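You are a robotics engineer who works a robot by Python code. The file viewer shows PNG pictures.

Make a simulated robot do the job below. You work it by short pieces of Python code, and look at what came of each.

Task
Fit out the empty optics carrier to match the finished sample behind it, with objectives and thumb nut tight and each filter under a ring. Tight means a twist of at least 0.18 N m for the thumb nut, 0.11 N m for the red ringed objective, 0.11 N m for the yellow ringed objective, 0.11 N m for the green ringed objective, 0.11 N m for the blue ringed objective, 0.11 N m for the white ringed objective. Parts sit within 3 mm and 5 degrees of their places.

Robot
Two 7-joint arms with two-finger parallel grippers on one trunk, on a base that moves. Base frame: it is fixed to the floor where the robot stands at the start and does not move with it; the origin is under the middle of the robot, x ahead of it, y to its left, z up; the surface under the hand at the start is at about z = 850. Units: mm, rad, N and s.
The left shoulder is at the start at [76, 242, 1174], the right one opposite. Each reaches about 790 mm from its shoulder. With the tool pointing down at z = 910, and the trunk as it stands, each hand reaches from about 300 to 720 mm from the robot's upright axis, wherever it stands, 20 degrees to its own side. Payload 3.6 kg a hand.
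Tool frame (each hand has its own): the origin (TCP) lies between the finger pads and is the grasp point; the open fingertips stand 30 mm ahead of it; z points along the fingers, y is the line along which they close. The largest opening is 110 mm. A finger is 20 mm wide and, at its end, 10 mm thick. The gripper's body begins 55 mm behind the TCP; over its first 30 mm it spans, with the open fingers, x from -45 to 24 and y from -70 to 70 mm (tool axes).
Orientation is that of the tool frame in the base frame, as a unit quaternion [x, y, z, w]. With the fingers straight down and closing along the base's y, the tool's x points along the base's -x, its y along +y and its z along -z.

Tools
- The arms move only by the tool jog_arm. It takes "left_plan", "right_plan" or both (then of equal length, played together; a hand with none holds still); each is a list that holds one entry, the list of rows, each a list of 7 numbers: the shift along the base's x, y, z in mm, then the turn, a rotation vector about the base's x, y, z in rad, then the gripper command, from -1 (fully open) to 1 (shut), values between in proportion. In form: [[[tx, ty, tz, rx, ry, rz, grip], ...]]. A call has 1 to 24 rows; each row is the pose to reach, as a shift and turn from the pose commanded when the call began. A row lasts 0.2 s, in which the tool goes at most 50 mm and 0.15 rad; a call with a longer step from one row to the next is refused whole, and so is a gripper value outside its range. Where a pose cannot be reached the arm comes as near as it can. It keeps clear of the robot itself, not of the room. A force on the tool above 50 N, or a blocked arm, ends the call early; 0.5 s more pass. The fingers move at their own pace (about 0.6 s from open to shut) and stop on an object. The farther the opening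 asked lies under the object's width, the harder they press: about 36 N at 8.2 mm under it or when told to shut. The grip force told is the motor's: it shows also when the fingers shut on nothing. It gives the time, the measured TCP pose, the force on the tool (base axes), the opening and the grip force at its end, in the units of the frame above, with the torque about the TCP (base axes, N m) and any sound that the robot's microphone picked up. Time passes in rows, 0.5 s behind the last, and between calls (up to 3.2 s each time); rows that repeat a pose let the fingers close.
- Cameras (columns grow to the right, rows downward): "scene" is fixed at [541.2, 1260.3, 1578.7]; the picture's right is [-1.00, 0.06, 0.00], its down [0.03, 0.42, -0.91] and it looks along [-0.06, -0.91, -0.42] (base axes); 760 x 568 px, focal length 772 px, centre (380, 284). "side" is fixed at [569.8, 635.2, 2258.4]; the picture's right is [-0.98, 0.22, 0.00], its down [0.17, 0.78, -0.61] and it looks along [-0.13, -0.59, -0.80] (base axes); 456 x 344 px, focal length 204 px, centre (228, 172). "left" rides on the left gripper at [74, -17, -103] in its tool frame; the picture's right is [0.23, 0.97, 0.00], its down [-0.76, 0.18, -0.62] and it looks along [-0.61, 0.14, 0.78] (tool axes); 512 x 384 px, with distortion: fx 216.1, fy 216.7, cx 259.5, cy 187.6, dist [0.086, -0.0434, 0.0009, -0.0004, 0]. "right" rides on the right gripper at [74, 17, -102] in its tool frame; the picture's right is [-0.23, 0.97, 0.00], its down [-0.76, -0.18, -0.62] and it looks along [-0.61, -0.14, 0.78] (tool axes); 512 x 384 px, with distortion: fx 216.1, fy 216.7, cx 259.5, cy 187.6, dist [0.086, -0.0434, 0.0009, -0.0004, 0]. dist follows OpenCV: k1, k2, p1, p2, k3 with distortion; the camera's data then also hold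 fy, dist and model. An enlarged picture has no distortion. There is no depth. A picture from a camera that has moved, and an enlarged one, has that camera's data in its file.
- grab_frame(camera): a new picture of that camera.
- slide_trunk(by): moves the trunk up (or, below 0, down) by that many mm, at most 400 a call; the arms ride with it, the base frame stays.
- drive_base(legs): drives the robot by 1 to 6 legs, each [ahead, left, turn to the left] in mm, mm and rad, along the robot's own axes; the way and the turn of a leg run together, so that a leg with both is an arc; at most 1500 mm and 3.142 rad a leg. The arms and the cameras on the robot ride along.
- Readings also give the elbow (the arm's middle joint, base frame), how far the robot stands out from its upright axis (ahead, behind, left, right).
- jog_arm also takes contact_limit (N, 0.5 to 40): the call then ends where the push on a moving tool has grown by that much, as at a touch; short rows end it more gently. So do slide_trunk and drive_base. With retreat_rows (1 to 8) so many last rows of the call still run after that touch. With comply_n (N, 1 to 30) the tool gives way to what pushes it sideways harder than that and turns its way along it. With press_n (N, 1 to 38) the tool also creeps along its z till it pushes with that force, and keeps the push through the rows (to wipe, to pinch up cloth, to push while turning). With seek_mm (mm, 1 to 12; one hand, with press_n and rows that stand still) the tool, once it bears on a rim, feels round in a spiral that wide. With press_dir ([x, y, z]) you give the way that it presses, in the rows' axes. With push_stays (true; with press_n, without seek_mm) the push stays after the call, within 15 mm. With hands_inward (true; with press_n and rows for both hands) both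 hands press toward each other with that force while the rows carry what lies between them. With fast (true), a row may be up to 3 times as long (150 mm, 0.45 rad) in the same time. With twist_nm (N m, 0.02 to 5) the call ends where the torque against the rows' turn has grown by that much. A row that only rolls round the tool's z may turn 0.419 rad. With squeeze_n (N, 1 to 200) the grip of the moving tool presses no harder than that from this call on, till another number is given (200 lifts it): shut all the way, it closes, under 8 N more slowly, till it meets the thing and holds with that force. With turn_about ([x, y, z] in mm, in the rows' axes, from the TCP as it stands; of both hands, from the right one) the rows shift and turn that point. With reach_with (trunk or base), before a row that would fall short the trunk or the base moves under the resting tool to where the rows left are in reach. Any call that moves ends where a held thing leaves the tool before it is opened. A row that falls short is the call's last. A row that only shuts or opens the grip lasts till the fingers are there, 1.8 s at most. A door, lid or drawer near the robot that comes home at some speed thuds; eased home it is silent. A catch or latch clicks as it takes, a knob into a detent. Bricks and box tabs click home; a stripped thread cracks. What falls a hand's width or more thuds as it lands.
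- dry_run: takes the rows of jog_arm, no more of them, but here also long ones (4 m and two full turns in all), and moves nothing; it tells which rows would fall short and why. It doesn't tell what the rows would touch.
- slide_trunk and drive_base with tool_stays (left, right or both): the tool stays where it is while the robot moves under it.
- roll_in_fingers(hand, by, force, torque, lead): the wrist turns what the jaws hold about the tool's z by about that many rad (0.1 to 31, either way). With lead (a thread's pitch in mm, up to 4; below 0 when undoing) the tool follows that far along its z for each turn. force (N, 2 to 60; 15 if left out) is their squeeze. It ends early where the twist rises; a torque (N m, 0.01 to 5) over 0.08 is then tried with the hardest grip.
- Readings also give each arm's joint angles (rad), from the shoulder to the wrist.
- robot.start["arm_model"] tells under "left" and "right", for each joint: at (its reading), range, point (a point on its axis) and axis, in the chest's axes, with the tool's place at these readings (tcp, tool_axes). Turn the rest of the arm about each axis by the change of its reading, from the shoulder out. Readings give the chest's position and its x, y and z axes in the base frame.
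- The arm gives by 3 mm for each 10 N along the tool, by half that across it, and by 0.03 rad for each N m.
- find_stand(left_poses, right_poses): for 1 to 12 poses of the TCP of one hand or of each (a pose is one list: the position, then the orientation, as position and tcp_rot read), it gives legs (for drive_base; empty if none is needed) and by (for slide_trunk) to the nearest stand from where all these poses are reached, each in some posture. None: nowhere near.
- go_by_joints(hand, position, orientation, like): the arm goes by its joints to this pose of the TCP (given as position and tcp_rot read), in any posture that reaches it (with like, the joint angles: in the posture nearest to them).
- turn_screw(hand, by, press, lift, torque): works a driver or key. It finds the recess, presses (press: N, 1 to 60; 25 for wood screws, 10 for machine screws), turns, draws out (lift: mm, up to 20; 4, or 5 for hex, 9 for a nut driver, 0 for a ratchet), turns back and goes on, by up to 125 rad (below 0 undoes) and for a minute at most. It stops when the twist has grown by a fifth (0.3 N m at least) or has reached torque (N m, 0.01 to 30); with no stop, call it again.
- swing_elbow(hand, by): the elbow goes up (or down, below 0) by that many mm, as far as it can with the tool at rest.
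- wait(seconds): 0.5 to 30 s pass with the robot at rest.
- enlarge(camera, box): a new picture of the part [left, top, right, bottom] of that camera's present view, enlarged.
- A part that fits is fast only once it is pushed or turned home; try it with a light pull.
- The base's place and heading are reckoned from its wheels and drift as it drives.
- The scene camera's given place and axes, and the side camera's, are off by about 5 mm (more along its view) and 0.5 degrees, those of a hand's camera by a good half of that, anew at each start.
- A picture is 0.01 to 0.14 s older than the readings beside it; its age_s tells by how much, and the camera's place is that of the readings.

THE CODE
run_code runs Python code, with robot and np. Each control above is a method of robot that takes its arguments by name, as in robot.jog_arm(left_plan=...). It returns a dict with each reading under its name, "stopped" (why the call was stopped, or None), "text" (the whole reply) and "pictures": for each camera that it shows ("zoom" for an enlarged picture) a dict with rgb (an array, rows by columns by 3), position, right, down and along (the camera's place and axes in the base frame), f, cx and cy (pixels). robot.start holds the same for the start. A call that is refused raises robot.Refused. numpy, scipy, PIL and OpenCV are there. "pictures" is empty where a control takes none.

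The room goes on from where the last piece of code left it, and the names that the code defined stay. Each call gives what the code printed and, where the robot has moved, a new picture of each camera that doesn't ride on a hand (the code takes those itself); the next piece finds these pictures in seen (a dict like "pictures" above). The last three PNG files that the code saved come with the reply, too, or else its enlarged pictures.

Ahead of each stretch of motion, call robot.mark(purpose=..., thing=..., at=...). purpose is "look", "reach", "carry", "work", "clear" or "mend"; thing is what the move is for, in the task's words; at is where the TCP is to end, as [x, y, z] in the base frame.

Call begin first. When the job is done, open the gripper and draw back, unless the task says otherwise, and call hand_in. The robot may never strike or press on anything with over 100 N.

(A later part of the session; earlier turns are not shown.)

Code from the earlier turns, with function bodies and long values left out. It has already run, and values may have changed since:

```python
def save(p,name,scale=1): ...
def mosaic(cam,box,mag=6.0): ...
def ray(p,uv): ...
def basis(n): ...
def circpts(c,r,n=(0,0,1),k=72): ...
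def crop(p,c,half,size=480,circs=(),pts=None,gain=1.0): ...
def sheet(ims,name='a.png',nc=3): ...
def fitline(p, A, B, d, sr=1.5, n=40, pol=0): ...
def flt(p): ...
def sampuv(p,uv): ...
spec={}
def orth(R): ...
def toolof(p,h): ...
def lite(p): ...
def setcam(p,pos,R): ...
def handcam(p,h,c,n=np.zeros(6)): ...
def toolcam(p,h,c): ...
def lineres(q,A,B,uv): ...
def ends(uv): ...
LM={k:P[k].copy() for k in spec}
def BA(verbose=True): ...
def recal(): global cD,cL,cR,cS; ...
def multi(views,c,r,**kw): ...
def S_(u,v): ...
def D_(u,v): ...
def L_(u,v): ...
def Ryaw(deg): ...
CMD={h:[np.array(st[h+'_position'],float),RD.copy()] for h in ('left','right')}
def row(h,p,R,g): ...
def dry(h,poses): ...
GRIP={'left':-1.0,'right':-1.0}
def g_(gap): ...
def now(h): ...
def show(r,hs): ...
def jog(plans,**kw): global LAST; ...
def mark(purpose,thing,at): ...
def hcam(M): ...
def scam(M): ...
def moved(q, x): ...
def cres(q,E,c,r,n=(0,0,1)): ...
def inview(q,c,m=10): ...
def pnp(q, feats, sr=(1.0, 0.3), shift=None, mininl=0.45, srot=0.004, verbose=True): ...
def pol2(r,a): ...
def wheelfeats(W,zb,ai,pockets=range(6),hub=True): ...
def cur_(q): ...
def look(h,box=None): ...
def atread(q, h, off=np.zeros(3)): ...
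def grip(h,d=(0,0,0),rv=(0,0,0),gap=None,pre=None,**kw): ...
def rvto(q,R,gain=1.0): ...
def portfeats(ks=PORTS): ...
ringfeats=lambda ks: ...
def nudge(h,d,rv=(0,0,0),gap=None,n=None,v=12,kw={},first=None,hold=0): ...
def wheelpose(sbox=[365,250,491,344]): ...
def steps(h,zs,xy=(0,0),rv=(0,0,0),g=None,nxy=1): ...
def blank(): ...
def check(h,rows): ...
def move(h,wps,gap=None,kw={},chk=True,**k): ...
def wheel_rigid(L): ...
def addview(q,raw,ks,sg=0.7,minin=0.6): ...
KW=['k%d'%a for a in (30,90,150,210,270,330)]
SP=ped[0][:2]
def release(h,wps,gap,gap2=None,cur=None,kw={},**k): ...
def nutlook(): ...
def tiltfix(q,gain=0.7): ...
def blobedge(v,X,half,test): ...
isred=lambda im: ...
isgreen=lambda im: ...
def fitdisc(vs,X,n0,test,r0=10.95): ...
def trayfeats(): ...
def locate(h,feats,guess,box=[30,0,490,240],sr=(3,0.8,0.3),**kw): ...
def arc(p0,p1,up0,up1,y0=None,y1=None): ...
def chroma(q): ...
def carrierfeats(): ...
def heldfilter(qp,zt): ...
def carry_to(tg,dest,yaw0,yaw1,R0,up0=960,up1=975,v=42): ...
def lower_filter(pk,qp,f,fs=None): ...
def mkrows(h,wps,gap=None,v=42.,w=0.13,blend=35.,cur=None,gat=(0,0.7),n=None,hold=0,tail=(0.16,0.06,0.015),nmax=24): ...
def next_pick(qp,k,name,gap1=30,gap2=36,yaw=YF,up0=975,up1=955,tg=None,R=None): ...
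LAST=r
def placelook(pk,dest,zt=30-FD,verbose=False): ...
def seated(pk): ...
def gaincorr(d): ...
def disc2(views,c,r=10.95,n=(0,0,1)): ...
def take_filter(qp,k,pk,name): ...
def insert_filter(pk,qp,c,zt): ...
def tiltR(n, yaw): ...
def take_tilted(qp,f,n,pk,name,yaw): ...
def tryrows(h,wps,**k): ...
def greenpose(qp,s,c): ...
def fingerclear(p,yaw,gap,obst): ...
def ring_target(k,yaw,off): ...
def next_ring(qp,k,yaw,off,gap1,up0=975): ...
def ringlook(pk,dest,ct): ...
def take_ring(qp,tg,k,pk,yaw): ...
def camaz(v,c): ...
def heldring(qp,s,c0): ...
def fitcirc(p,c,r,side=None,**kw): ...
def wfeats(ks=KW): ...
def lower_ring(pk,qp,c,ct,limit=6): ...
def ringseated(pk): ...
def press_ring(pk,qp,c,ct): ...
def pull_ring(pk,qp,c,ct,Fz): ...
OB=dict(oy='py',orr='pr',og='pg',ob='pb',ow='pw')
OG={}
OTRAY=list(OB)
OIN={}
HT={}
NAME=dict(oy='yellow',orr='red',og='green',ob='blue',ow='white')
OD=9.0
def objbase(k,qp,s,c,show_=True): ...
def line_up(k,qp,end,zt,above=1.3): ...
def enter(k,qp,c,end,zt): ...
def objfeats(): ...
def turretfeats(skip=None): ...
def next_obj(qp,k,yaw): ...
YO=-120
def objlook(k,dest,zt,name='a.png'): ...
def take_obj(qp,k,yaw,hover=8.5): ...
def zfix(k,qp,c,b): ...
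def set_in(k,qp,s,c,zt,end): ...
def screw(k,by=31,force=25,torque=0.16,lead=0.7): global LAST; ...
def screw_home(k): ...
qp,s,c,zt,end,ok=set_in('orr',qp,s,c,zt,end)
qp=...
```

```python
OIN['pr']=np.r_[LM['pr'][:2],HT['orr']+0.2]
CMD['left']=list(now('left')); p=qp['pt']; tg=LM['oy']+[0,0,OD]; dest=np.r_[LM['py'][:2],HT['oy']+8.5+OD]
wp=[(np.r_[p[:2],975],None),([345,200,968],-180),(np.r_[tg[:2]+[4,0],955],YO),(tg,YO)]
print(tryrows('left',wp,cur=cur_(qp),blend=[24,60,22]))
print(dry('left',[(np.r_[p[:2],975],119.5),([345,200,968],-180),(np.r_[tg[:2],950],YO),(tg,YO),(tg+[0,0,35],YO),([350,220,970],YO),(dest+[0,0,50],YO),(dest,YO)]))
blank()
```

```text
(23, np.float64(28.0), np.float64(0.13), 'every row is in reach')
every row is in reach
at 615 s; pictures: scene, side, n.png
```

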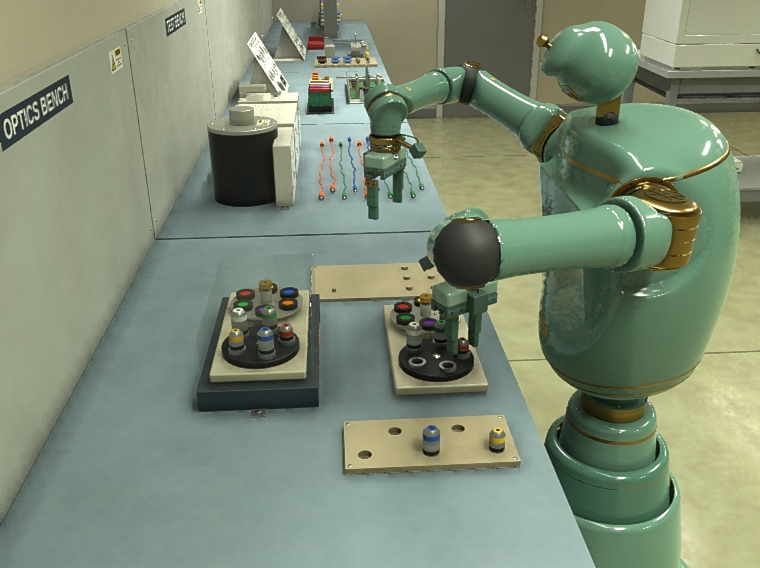

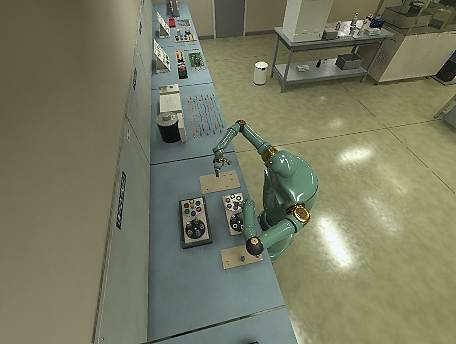

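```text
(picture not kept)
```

```python
s=scam(mosaic('scene',[400,385,530,480])); f=fitcirc(s,LM['oy'],3.4,pol=1,sr=2); print('scene check',f['c']-LM['oy'],f['inl']); assert np.linalg.norm(f['c']-LM['oy'])<1
k='oy'; mark('reach','yellow ringed objective',tg)
r=move('left',wp,gap=40,cur=cur_(qp),blend=[24,60,22],gat=(0.3,0.8))
qp=locate('left',objfeats()+turretfeats(),tg)
f=fitcirc(qp,LM[k],3.42,sr=2); print(f['c']-LM[k],round(f['inl'],2),'in tool',qp['Rt'].T@(f['c']-qp['pt'])); save(qp,'b.png',0.4)
assert f['inl']>0.7 and np.linalg.norm(f['c']-LM[k])<1.2 and np.linalg.norm(qp['pt']-tg)<3
d=f['c']+[0,0,OD]-qp['pt']; d[2]=0 if abs(d[2])<1.5 else d[2]
if np.linalg.norm(d)<0.45: d=np.zeros(3)
r=grip('left',0.7*d,squeeze_n=25); assert 20.5<r['left_finger_gap']<24.7
p=qp['pt']+d; zt=p[2]-LM[k][2]; OTRAY.remove(k); dest=np.r_[LM['py'][:2],HT[k]+8.5+zt]
mark('carry','yellow ringed objective',dest-[0,0,5.6])
r=move('left',[(p+[0,0,42],None),([352,230,972],YO),(np.r_[dest[:2],982],YO),(dest,YO)],cur=(p,qp['Rt']),blend=[22,50,22],v=36)
qp,s,c,zt=objlook(k,dest,zt); b,end=objbase(k,qp,s,c)
```

```text
scene check [-0.01  0.03  0.  ] 1.0
t=620.0 stopped=None
 left p=[307.  318.7 906. ] yaw=-120.25 tilt=[0.04 0.16] F=[0.0, 0.3, -0.5] Fm=None T=[0.02, 0.0, 0.0] gap=40.5 grip=0.0 
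 ["left joints allow a turn about the tool's z of: [2.443, -3.491]"]
pnp n=4/26 dx [ 3.33 -2.79 -0.43 -0.16  0.11  0.06] sd [0.04 0.03 0.05 0.04 0.05 0.03] rms [0.7, 0.9, 0.4, 0.4]
  tool [307.13 317.59 905.66] yaw -120.26 tilt [0.02 0.03]
  off target [0.34 0.78 0.17]
[0.03 0.01 0.  ] 1.0 in tool [-0.83  0.12  9.17]
t=621.3 stopped=None
 left p=[307.  318.  905.9] yaw=-120.25 tilt=[-0.01  0.26] F=[-0.3, -0.1, -0.6] Fm=None T=[-0.02, 0.0, 0.01] gap=22.8 grip=24.3 
 ["left joints allow a turn about the tool's z of: [2.443, -3.491]"]
t=624.4 stopped=None
 left p=[403.7  96.9 939.2] yaw=-119.74 tilt=[ 0.16 -0.04] F=[1.3, 0.7, -0.8] Fm=None T=[0.0, -0.02, -0.01] gap=22.8 grip=24.1 
 ["left joints allow a turn about the tool's z of: [3.491, -3.665]"]
  off target [-1.13  0.17 -0.51]
top - port [-1.19 -0.26 41.86] r 3.54 inl 0.98 in tool [-0.47  0.13  9.17] tool tilt [0.34 0.24] | above seat 7.98
band [-0.8   0.56 17.3 ] dz 0.32 [0.91, 0.8] rms 0.24 thread end - port [-0.65  0.81  3.81]
at 624 s; pictures: scene, side, b.png, a.png
```

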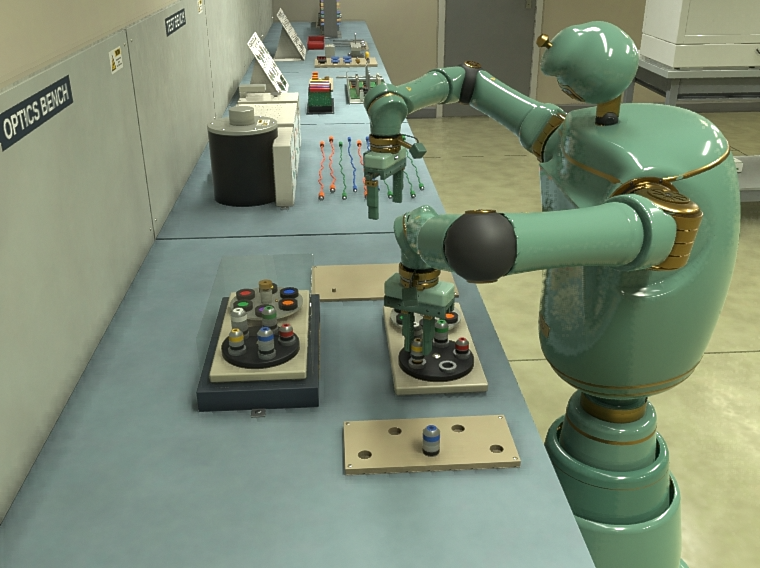

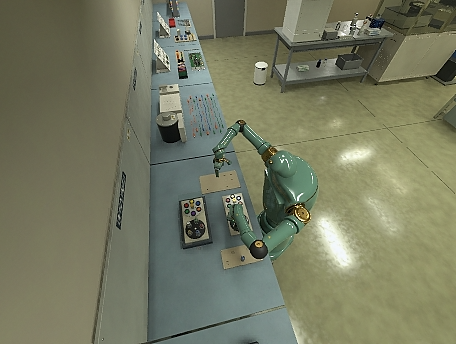

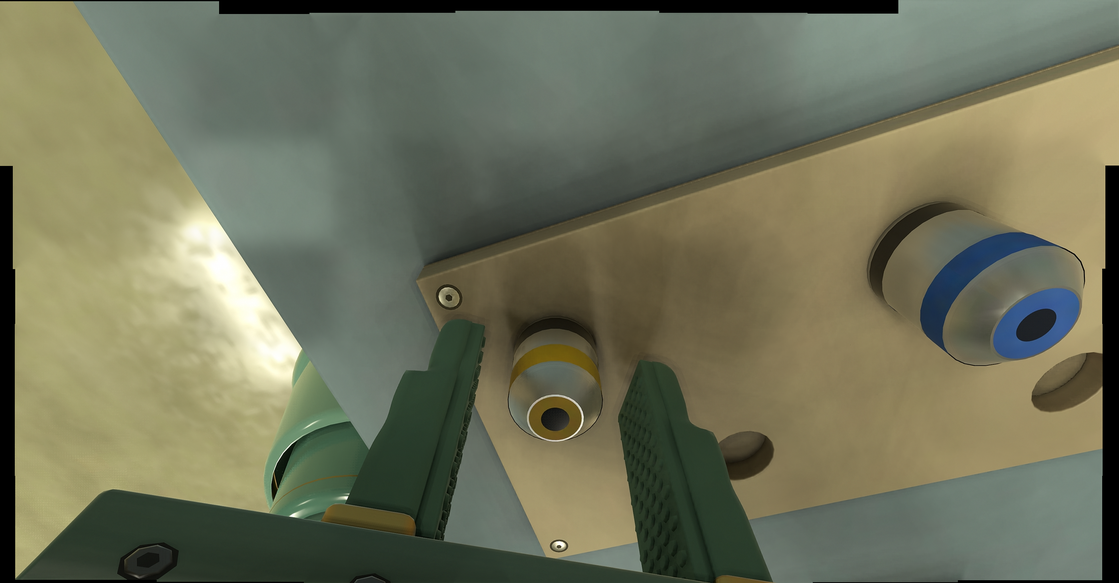

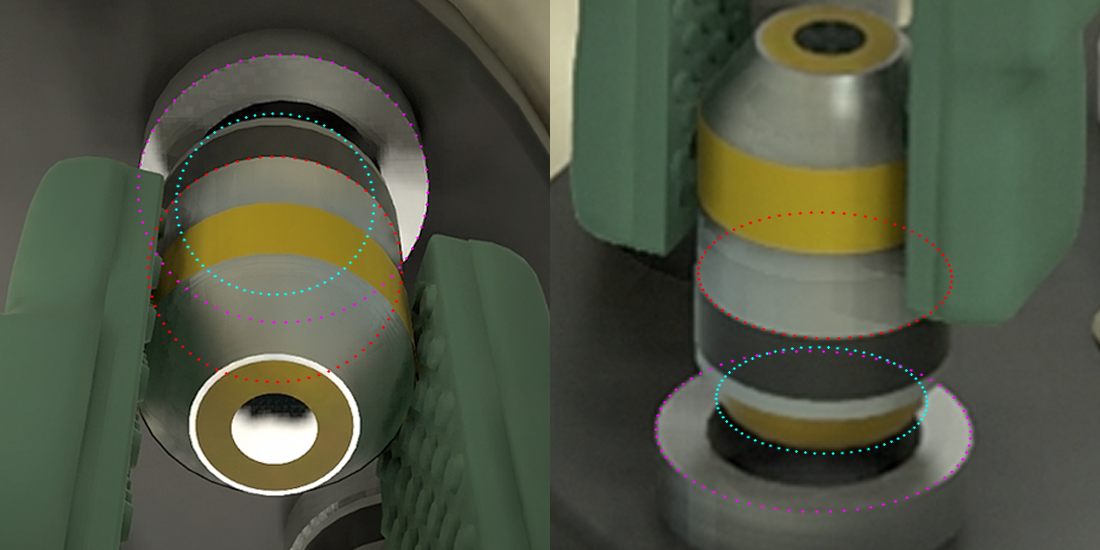

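```python
qp,s,c,zt,end,ok=set_in('oy',qp,s,c,zt,end)
if ok: r,qp,h=screw_home('oy')
```

```text
band [-0.8   0.56 17.3 ] dz 0.32 [0.91, 0.8] rms 0.24 thread end - port [-0.65  0.81  3.81]
t=625.9 stopped=None
 left p=[405.3  96.6 937.4] yaw=-119.74 tilt=[-0.26 -0.02] F=[0.3, 0.5, -0.9] Fm=None T=[0.02, 0.0, 0.05] gap=22.8 grip=24.4 
 ["left joints allow a turn about the tool's z of: [3.491, -3.665]"]
  off target [-0.14 -0.36  0.3 ]
top - port [-0.49 -1.06 39.96] r 3.53 inl 0.98 in tool [-0.26  0.08  8.86] tool tilt [-0.21  0.24] | above seat 6.09
band [-0.38 -0.41 15.19] dz 0.10 [0.93, 0.79] rms 0.22 thread end - port [-0.38 -0.21  1.69]
t=628.2 stopped=stopped in row 9 (left hand): the force on the tool changed by as much as was asked; the commanded pose now lies on the row's line, as far along as the tool got
 left p=[405.   96.6 934.9] yaw=-119.74 tilt=[-0.26 -0.02] F=[-3.3, 1.4, -1.6] Fm=None T=[-0.04, -0.02, 0.04] gap=23.0 grip=21.2 
 ["left joints allow a turn about the tool's z of: [3.491, -3.665]", "stopped in row 9 (left hand): the force on the tool changed by as much as was asked; the commanded pose now lies on the row's line, as far along as the tool got"]
  off target [-0.08  0.12  0.41]
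top - port [-0.16 -0.5  36.69] r 3.52 inl 0.97 in tool [-0.04 -0.01  8.86] tool tilt [-0.18  0.27] | above seat 2.81
band [ 0.    0.03 11.6 ] dz -0.21 [0.94, 0.8] rms 0.27 thread end - port [ 0.03  0.2  -1.9 ]
ENTERED
t=694.2 stopped=None
 left p=[405.8  96.4 931.9] yaw=59.23 tilt=[0. 0.] F=[-0.5, 0.7, 0.2] Fm=[-0.15, 0.3, -0.22] T=[0.0, 0.02, 0.01] gap=35.9 grip=0.2 
 ['fingers rolled: 21.991', 'strokes: 8']
pnp n=5/23 dx [-4.59 -0.13 -0.92  0.33 -0.19 -0.01] sd [0.03 0.03 0.09 0.02 0.06 0.02] rms [0.5, 0.7, 1.2, 0.9, 0.6]
  tool [404.04  95.28 932.26] yaw 59.21 tilt [0.09 0.2 ]
  off target [ 0.12 -0.38  0.66]
above seat: hand cam 0.63 (inl 1.00), scene 0.21 (inl 0.93) xy [-0.04  0.01] 0.16
t=722.9 stopped=the twist at the wrist rose to the torque asked for
 left p=[405.6  96.3 931. ] yaw=-129.07 tilt=[-0.35  0.21] F=[0.7, 0.3, -0.3] Fm=[-0.25, 0.02, -0.13] T=[0.05, -0.03, 0.0] gap=36.3 grip=0.1 
 ['fingers rolled: 3.211', 'strokes: 4', 'stopped: the twist at the wrist rose to the torque asked for']
pnp n=2/23 dx [ 1.47 -4.17  1.22 -0.07  0.04  0.01] sd [0.2  0.27 0.47 0.21 0.21 0.23] rms [0.3, 0.4]
  tool [404.34  95.63 931.94] yaw -129.09 tilt [-0.25  0.19]
  off target [ 0.41 -0.03  1.24]
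above seat: hand cam 0.68 (inl 1.00), scene -0.13 (inl 0.83) xy [-0.12  0.06] 0.19
at 723 s; pictures: scene, side, a.png
```

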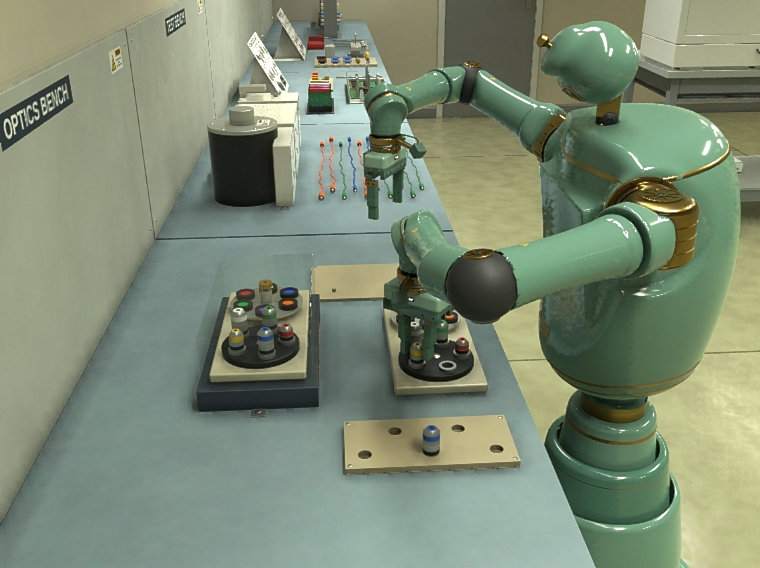

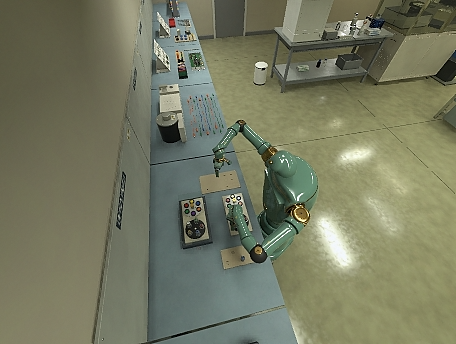

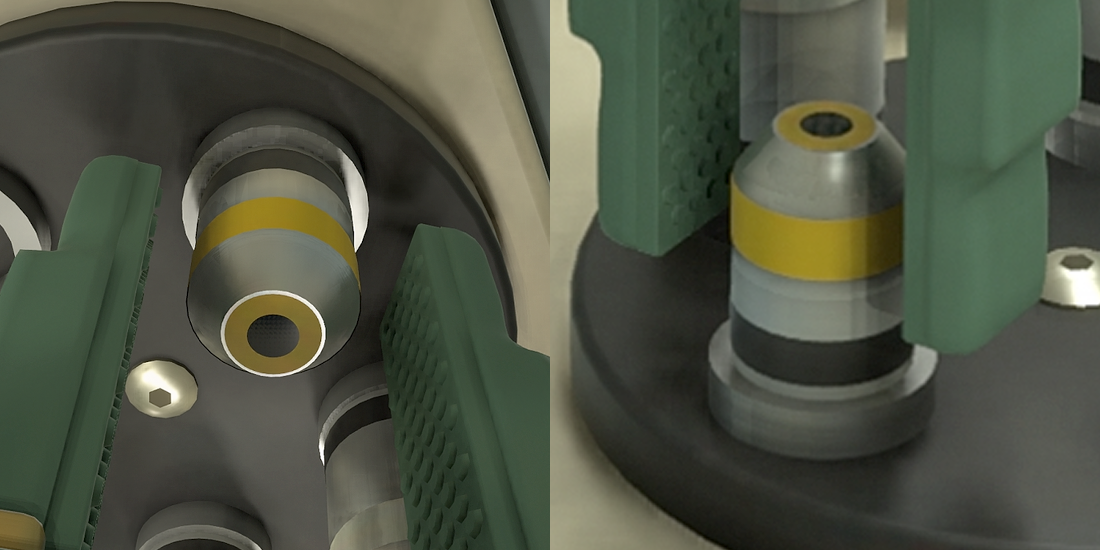

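```python
OIN['py']=np.r_[LM['py'][:2],HT['oy']+0.2]
_tf=turretfeats
def turretfeats(skip=None):
    return _tf(skip)+[(LM[p_],14.95,dict(side='near',fixr=True)) for p_ in OIN if p_!=skip]
qp=next_obj(qp,'ob',YO)
qp,s,c,zt,end=take_obj(qp,'ob',YO)
```

```text
scene check [-0.05  0.04  0.  ] 1.0
t=725.8 stopped=None
 left p=[406.9 318.1 915.2] yaw=-120.00 tilt=[-0.04 -0.16] F=[-0.6, 0.0, 1.1] Fm=None T=[0.01, -0.02, -0.01] gap=40.5 grip=0.1 
 ["left joints allow a turn about the tool's z of: [2.269, -3.665]"]
pnp n=4/28 dx [ 4.1  -3.05 -0.56 -0.13  0.12  0.1 ] sd [0.04 0.04 0.03 0.03 0.02 0.01] rms [0.7, 0.4, 0.4, 0.5]
  tool [406.94 317.12 914.65] yaw -120.01 tilt [-0.11 -0.24]
  off target [0.14 0.24 0.1 ]
[-0.   -0.01  0.  ] 1.0 in tool [-0.24 -0.01  9.1 ]
t=727.2 stopped=None
 left p=[407.1 318.1 915.4] yaw=-120.00 tilt=[-0.4  -0.23] F=[-1.1, 0.6, 1.9] Fm=[-0.63, 0.13, 0.93] T=[-0.02, 0.05, 0.0] gap=24.9 grip=21.5 
 ["left joints allow a turn about the tool's z of: [2.269, -3.665]"]
t=730.3 stopped=None
 left p=[353.3 112.8 949.7] yaw=-119.84 tilt=[-0.11  0.2 ] F=[-0.3, -0.6, -0.5] Fm=None T=[0.02, 0.0, 0.0] gap=24.9 grip=21.8 
 ["left joints allow a turn about the tool's z of: [3.665, -3.316]"]
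  off target [ 0.19 -0.89 -1.02]
top - port [ 0.09 -0.94 50.42] r 3.49 inl 0.98 in tool [-0.08 -0.06  9.1 ] tool tilt [-0.08 -0.08] | above seat 7.48
band [ 0.16 -0.73 16.28] dz -0.21 [1.0, 0.96] rms 0.22 thread end - port [ 0.16 -0.7   2.78]
at 730 s; pictures: scene, side, a.png
```

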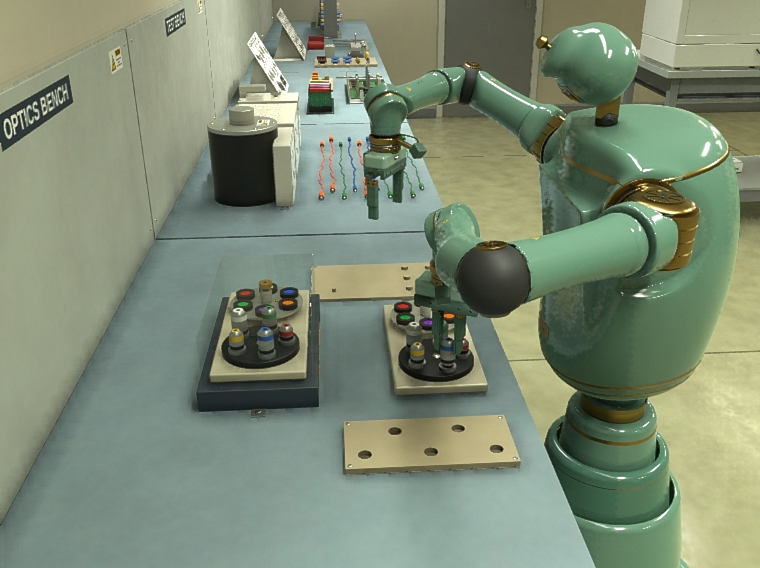

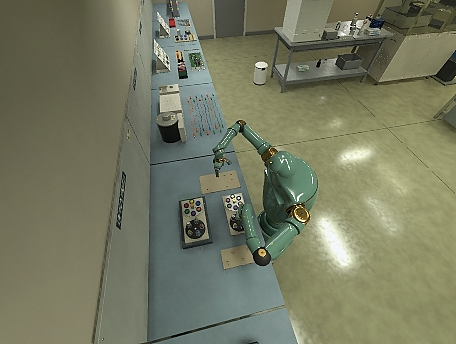

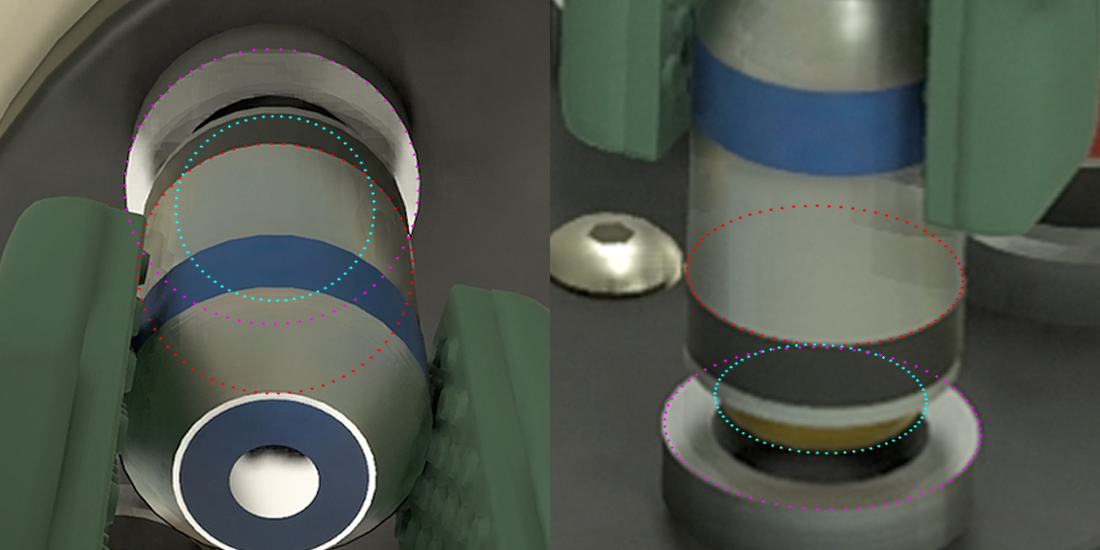

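```python
qp,s,c,zt,end,ok=set_in('ob',qp,s,c,zt,end)
if ok: r,qp,h=screw_home('ob')
```

```text
band [ 0.16 -0.73 16.28] dz -0.21 [1.0, 0.96] rms 0.22 thread end - port [ 0.16 -0.7   2.78]
t=731.5 stopped=None
 left p=[353.3 114.3 946.8] yaw=-119.84 tilt=[-0.11  0.2 ] F=[0.2, -0.1, -1.0] Fm=None T=[-0.01, -0.01, -0.01] gap=24.9 grip=21.8 
 ["left joints allow a turn about the tool's z of: [3.665, -3.142]"]
  off target [ 0.32  1.27 -0.09]
top - port [ 0.14  0.82 48.65] r 3.50 inl 0.98 in tool [-0.22 -0.03  9.3 ] tool tilt [-0.09 -0.06] | above seat 5.71
band [ 0.24  1.15 14.63] dz -0.08 [1.0, 0.97] rms 0.23 thread end - port [0.25 1.21 1.13]
Traceback (most recent call last):
  File "code105", line 2, in <module>
    qp,s,c,zt,end,ok=set_in('ob',qp,s,c,zt,end)
                     ~~~~~~^^^^^^^^^^^^^^^^^^^^
  File "code97", line 9, in set_in
    assert np.linalg.norm((end-LM[OB[k]])[:2])<0.9
           ^^^^^^^^^^^^^^^^^^^^^^^^^^^^^^^^^^^^^^^
AssertionError
at 732 s; pictures: scene, side, a.png
```

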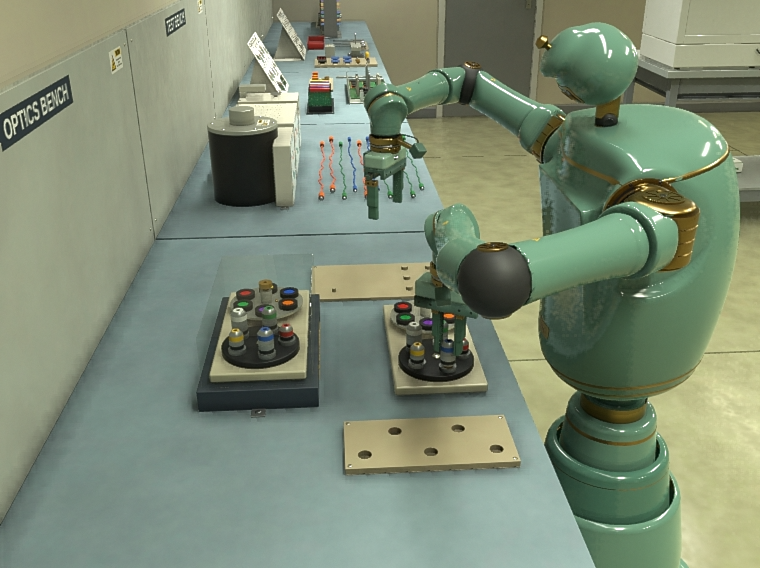

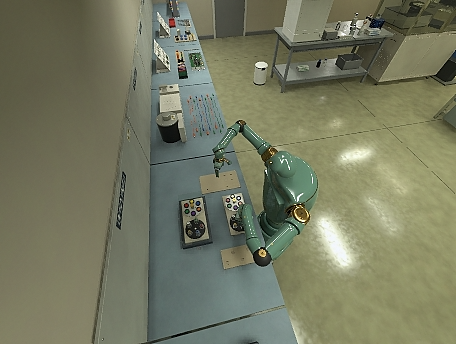

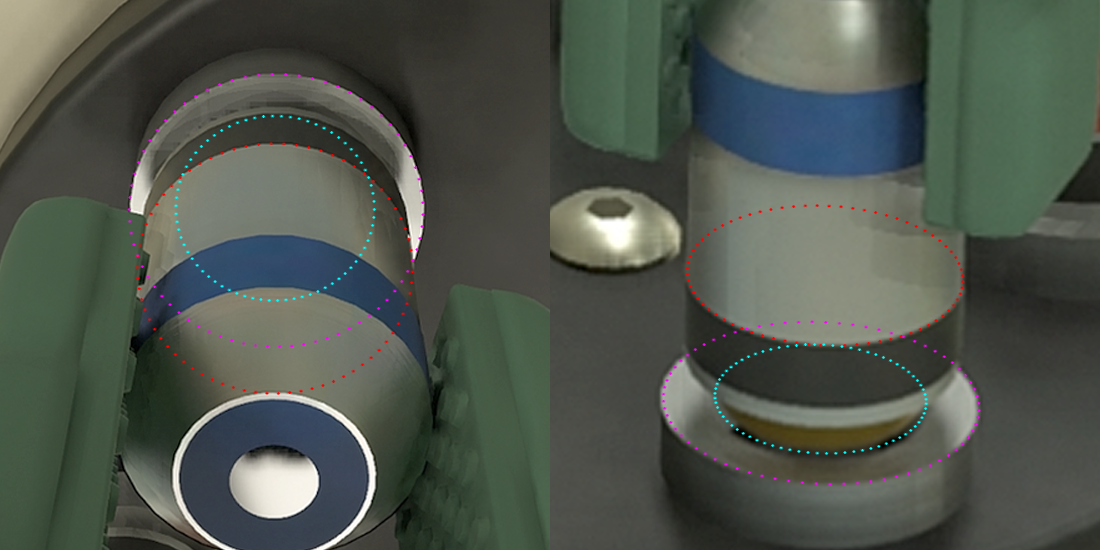

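```python
k='ob'; zt=9.3
qp,s,c,zt=objlook(k,qp['pt']+[0.1,1.9,-1.6],zt); b,end=objbase(k,qp,s,c,False)
d=(LM['pb']-end)[:2]*0.58; D=end[2]-LM['pb'][2]+4.5
r=jog({'left':steps('left',np.r_[0.1,0.3,np.arange(0.8,D,0.6)],d)},contact_limit=4.5)
qp,s,c,zt=objlook(k,qp['pt']+np.r_[d/0.58,-(D-2.9)],zt); b,end=objbase(k,qp,s,c)
ok=end[2]-LM['pb'][2]<-1.0 and np.linalg.norm((end-LM['pb'])[:2])<0.6; print('ENTERED' if ok else 'NOT ENTERED')
if ok: r,qp,h=screw_home('ob')
```

```text
off target [0.   0.   0.03]
top - port [ 0.14  0.83 48.65] r 3.50 inl 0.98 in tool [-0.22 -0.03  9.3 ] tool tilt [-0.09 -0.07] | above seat 5.71
band [ 0.25  1.16 14.63] dz -0.08 [1.0, 0.97] rms 0.23 thread end - port [0.26 1.21 1.13]
t=733.6 stopped=stopped in row 8 (left hand): the force on the tool changed by as much as was asked; the commanded pose now lies on the row's line, as far along as the tool got
 left p=[353.8 114.1 943.5] yaw=-119.84 tilt=[-0.11  0.2 ] F=[-1.2, 1.4, -0.9] Fm=None T=[0.07, 0.07, -0.03] gap=24.9 grip=21.2 
 ["left joints allow a turn about the tool's z of: [3.665, -3.316]", "stopped in row 8 (left hand): the force on the tool changed by as much as was asked; the commanded pose now lies on the row's line, as far along as the tool got"]
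  off target [0.14 0.13 0.05]
top - port [ 0.12  0.06 45.97] r 3.49 inl 0.97 in tool [ 0.1  -0.09  9.3 ] tool tilt [-0.13 -0.02] | above seat 3.03
band [ 0.13  0.14 11.75] dz -0.27 [1.0, 1.0] rms 0.22 thread end - port [ 0.12  0.15 -1.75]
ENTERED
t=801.0 stopped=None
 left p=[353.  112.8 943.2] yaw=48.67 tilt=[0.38 0.55] F=[0.5, 0.6, -0.9] Fm=[0.22, 0.23, 0.17] T=[0.03, -0.03, 0.03] gap=40.1 grip=0.0 
 ['fingers rolled: 22.166', 'strokes: 8']
pnp n=8/25 dx [-3.55 -0.17  0.55  0.35 -0.23  0.16] sd [0.04 0.02 0.04 0.02 0.04 0.01] rms [1.4, 0.9, 0.7, 1.2, 0.7, 0.6, 0.4, 0.7]
  tool [352.06 112.18 943.21] yaw 48.69 tilt [0.63 0.71]
  off target [-0.43 -0.24  0.31]
above seat: hand cam 0.39 (inl 1.00), scene 0.19 (inl 1.00) xy [ 0.02 -0.01] 0.12
t=822.2 stopped=the twist at the wrist rose to the torque asked for
 left p=[353.3 112.9 943.2] yaw=113.00 tilt=[0.06 0.51] F=[-0.7, -0.1, -0.5] Fm=[0.0, 0.35, -0.12] T=[0.01, -0.01, 0.0] gap=39.5 grip=0.0 
 ['fingers rolled: 2.356', 'strokes: 3', 'stopped: the twist at the wrist rose to the torque asked for']
pnp n=6/25 dx [-2.69 -4.01  0.31  0.08  0.17  0.06] sd [0.04 0.04 0.05 0.05 0.04 0.02] rms [1.2, 0.7, 0.9, 0.4, 0.6, 0.7]
  tool [352.28 112.45 943.2 ] yaw 113.04 tilt [0.1  0.64]
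  off target [-0.2   0.03  0.3 ]
above seat: hand cam 0.16 (inl 0.88), scene -0.12 (inl 1.00) xy [-0.02 -0.02] 0.13
at 822 s; pictures: scene, side, a.png
```

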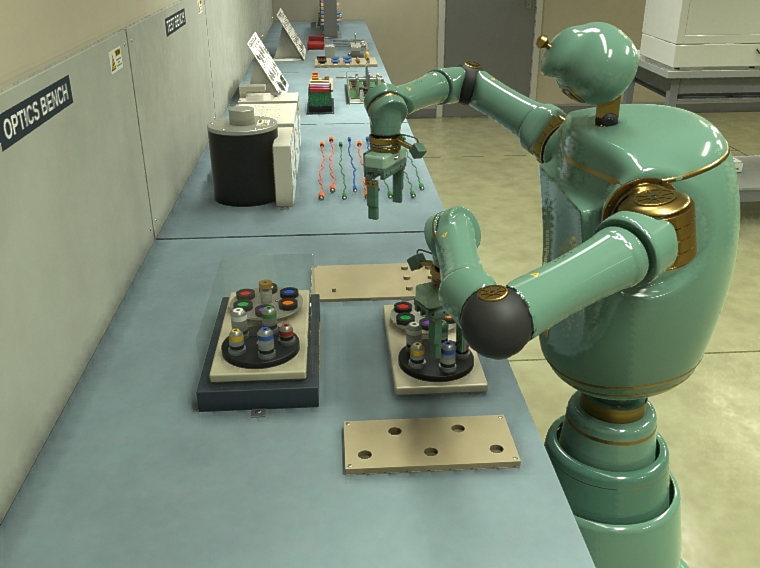

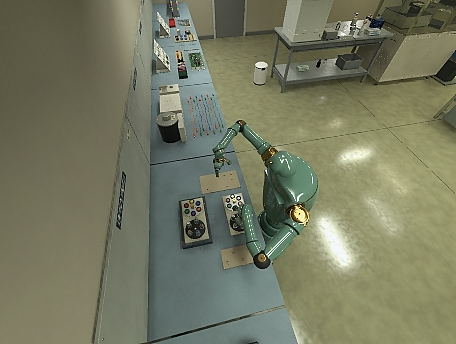

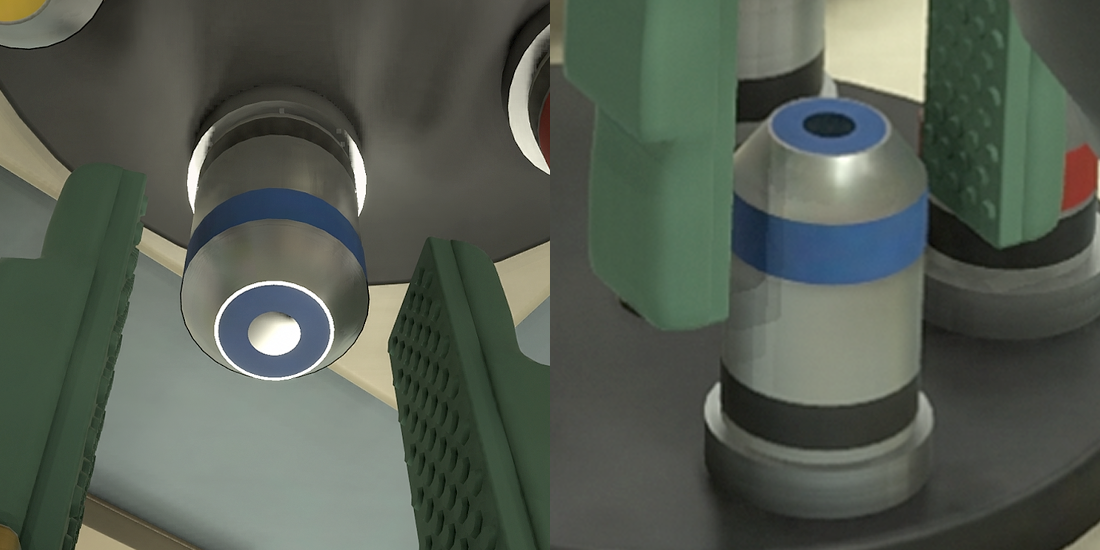

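```python
OIN['pb']=np.r_[LM['pb'][:2],HT['ob']+0.2]
p=qp['pt']; park=np.array([330,420,1030.])
mark('clear','blue ringed objective',park)
r=move('left',[(np.r_[p[:2],1010],None),([375,270,1030],None),(park,None)],gap=110,cur=cur_(qp),blend=[30,60],gat=(0.2,0.8))
SF=scam(mosaic('scene',[190,240,540,480])); DF=scam(mosaic('side',[170,165,275,295]))
save(SF,'a.png',0.7); save(DF,'b.png',1.3)
for k,pk_ in OB.items():
    c0=np.r_[LM[pk_][:2],HT[k]]; f=fitcirc(SF,c0,3.4,sr=1.5,dr=0.1); d=ray(SF,f['uv']); Y=SF['position']+d*(c0[1]-SF['position'][1])/d[1]
    print(NAME[k],'top vs sample',Y-c0,round(f['inl'],2))
for k in KW:
    c0=np.r_[LM[k][:2],893.6]; f=fitcirc(DF,c0,18.4,sr=2,dr=0); print(k,f['c']-c0,round(f['inl'],2))
f=fitcirc(SF,np.r_[SP,925.53],3.27,pol=1,sr=1.5); print('nut',f['c']-np.r_[SP,925.53],f['inl'])
for k in ('tA','tB','tC','uA','uB','sy','sb'):
    f=fitcirc(SF,LM[k],spec[k][0],pol=1,sr=2); print(k,(f['c']-LM[k])[:2],round(f['inl'],2),end='; ')
```

```text
t=825.6 stopped=None
 left p=[ 330.6  421.8 1030.3] yaw=112.84 tilt=[0.13 0.6 ] F=[0.1, 0.1, 0.0] Fm=None T=[-0.03, -0.01, 0.0] gap=110.2 grip=0.0 
 ["left joints allow a turn about the tool's z of: [0.0, -5.934]"]
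yellow top vs sample [ 0.13 -0.    0.5 ] 1.0
red top vs sample [ 0.48 -0.   -0.89] 0.6
green top vs sample [0.08 0.   0.46] 1.0
blue top vs sample [0.14 0.   0.43] 1.0
white top vs sample [ 0.09 -0.    0.49] 1.0
k30 [ 0.15  0.61 -0.  ] 0.66
k90 [ 0.29  0.69 -0.  ] 0.68
k150 [ 0.14  0.51 -0.  ] 0.66
k210 [ 0.03  0.46 -0.  ] 0.69
k270 [-0.02  0.58 -0.  ] 0.72
k330 [ 0.16  0.64 -0.  ] 0.65
nut [0.09 0.1  0.  ] 1.0
tA [ 0.01 -0.12] 0.93; tB [0.01 0.01] 0.83; tC [-1.92  3.94] 0.59; uA [0.02 0.01] 1.0; uB [ 0.01 -0.05] 1.0; sy [0.01 0.01] 1.0; sb [-0.05  0.08] 1.0;
at 826 s; pictures: scene, side, a.png, b.png
```

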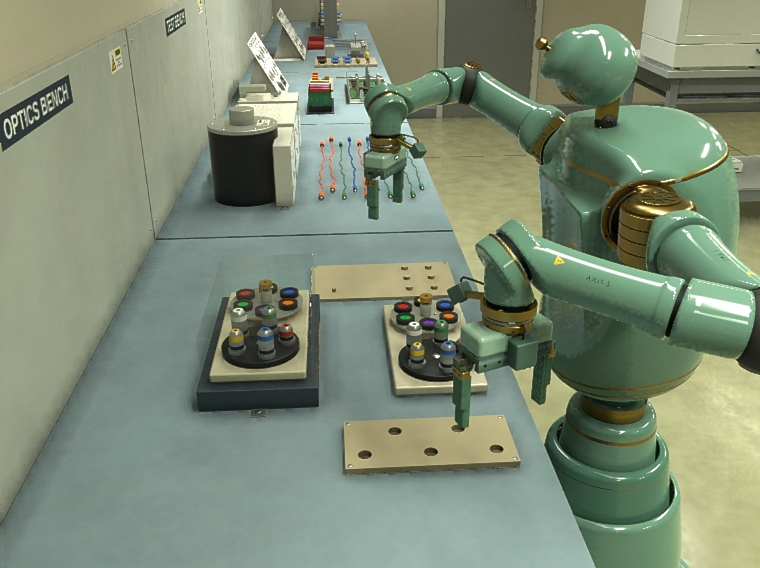

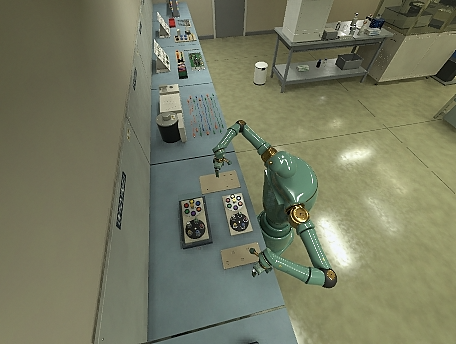

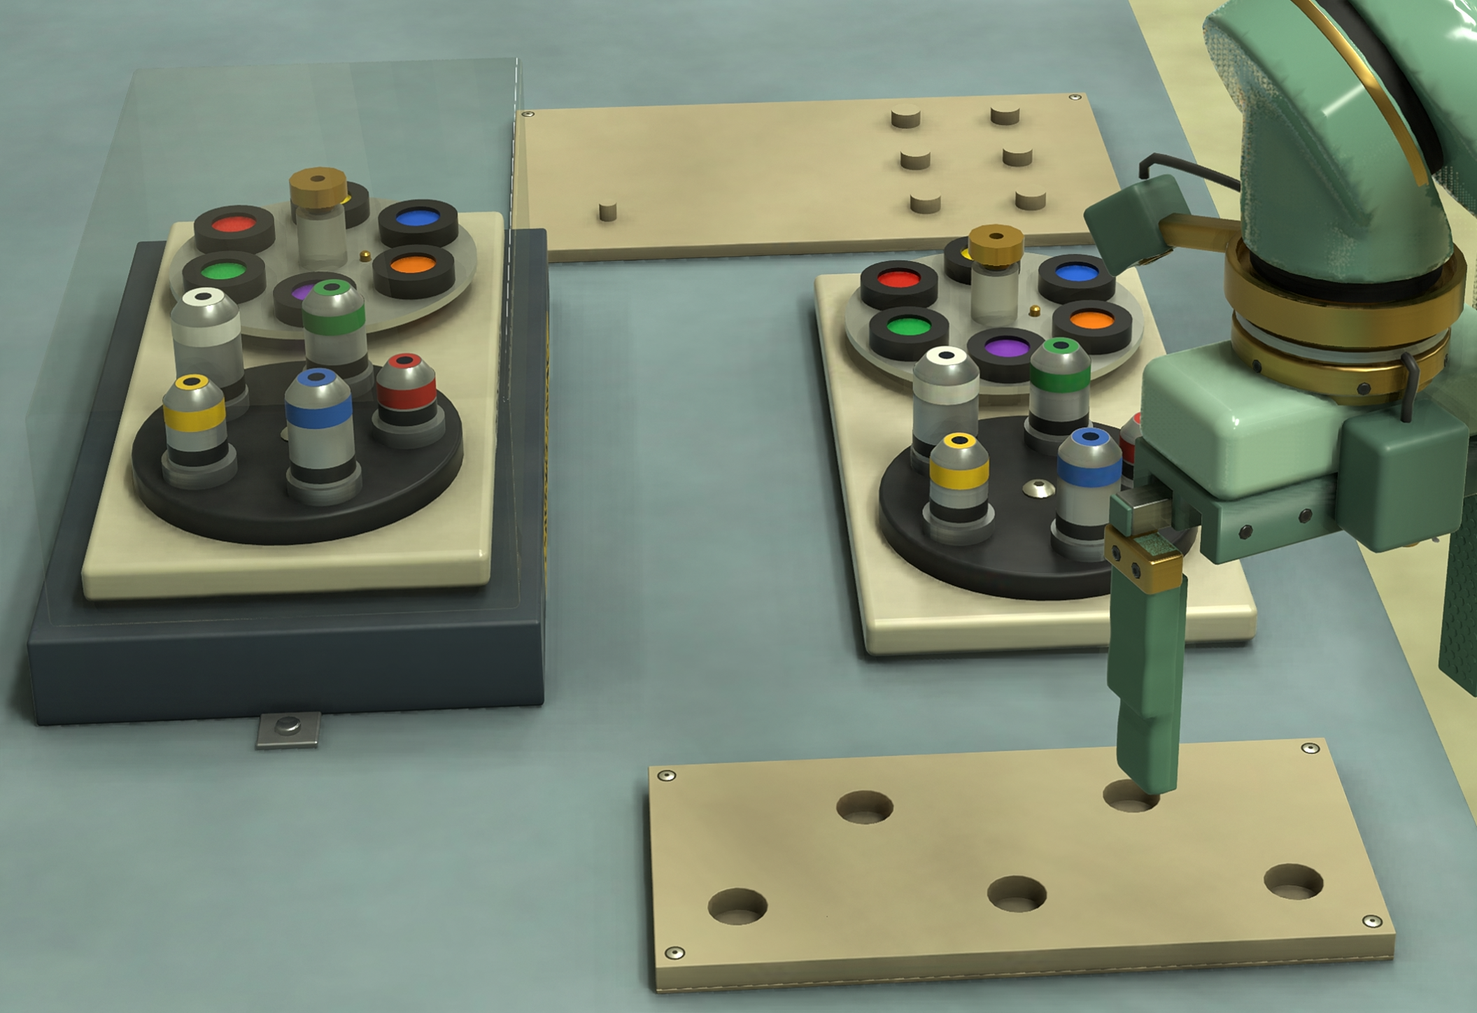

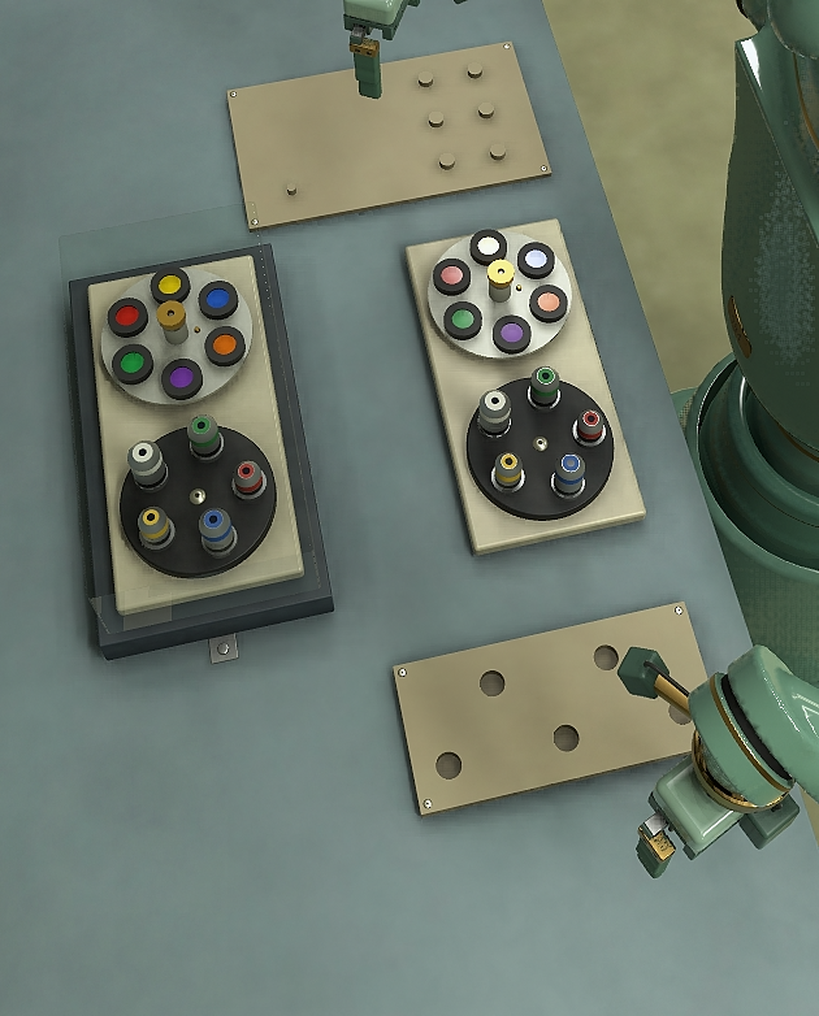

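Request:
hand_in()

```text
Handed in.
```

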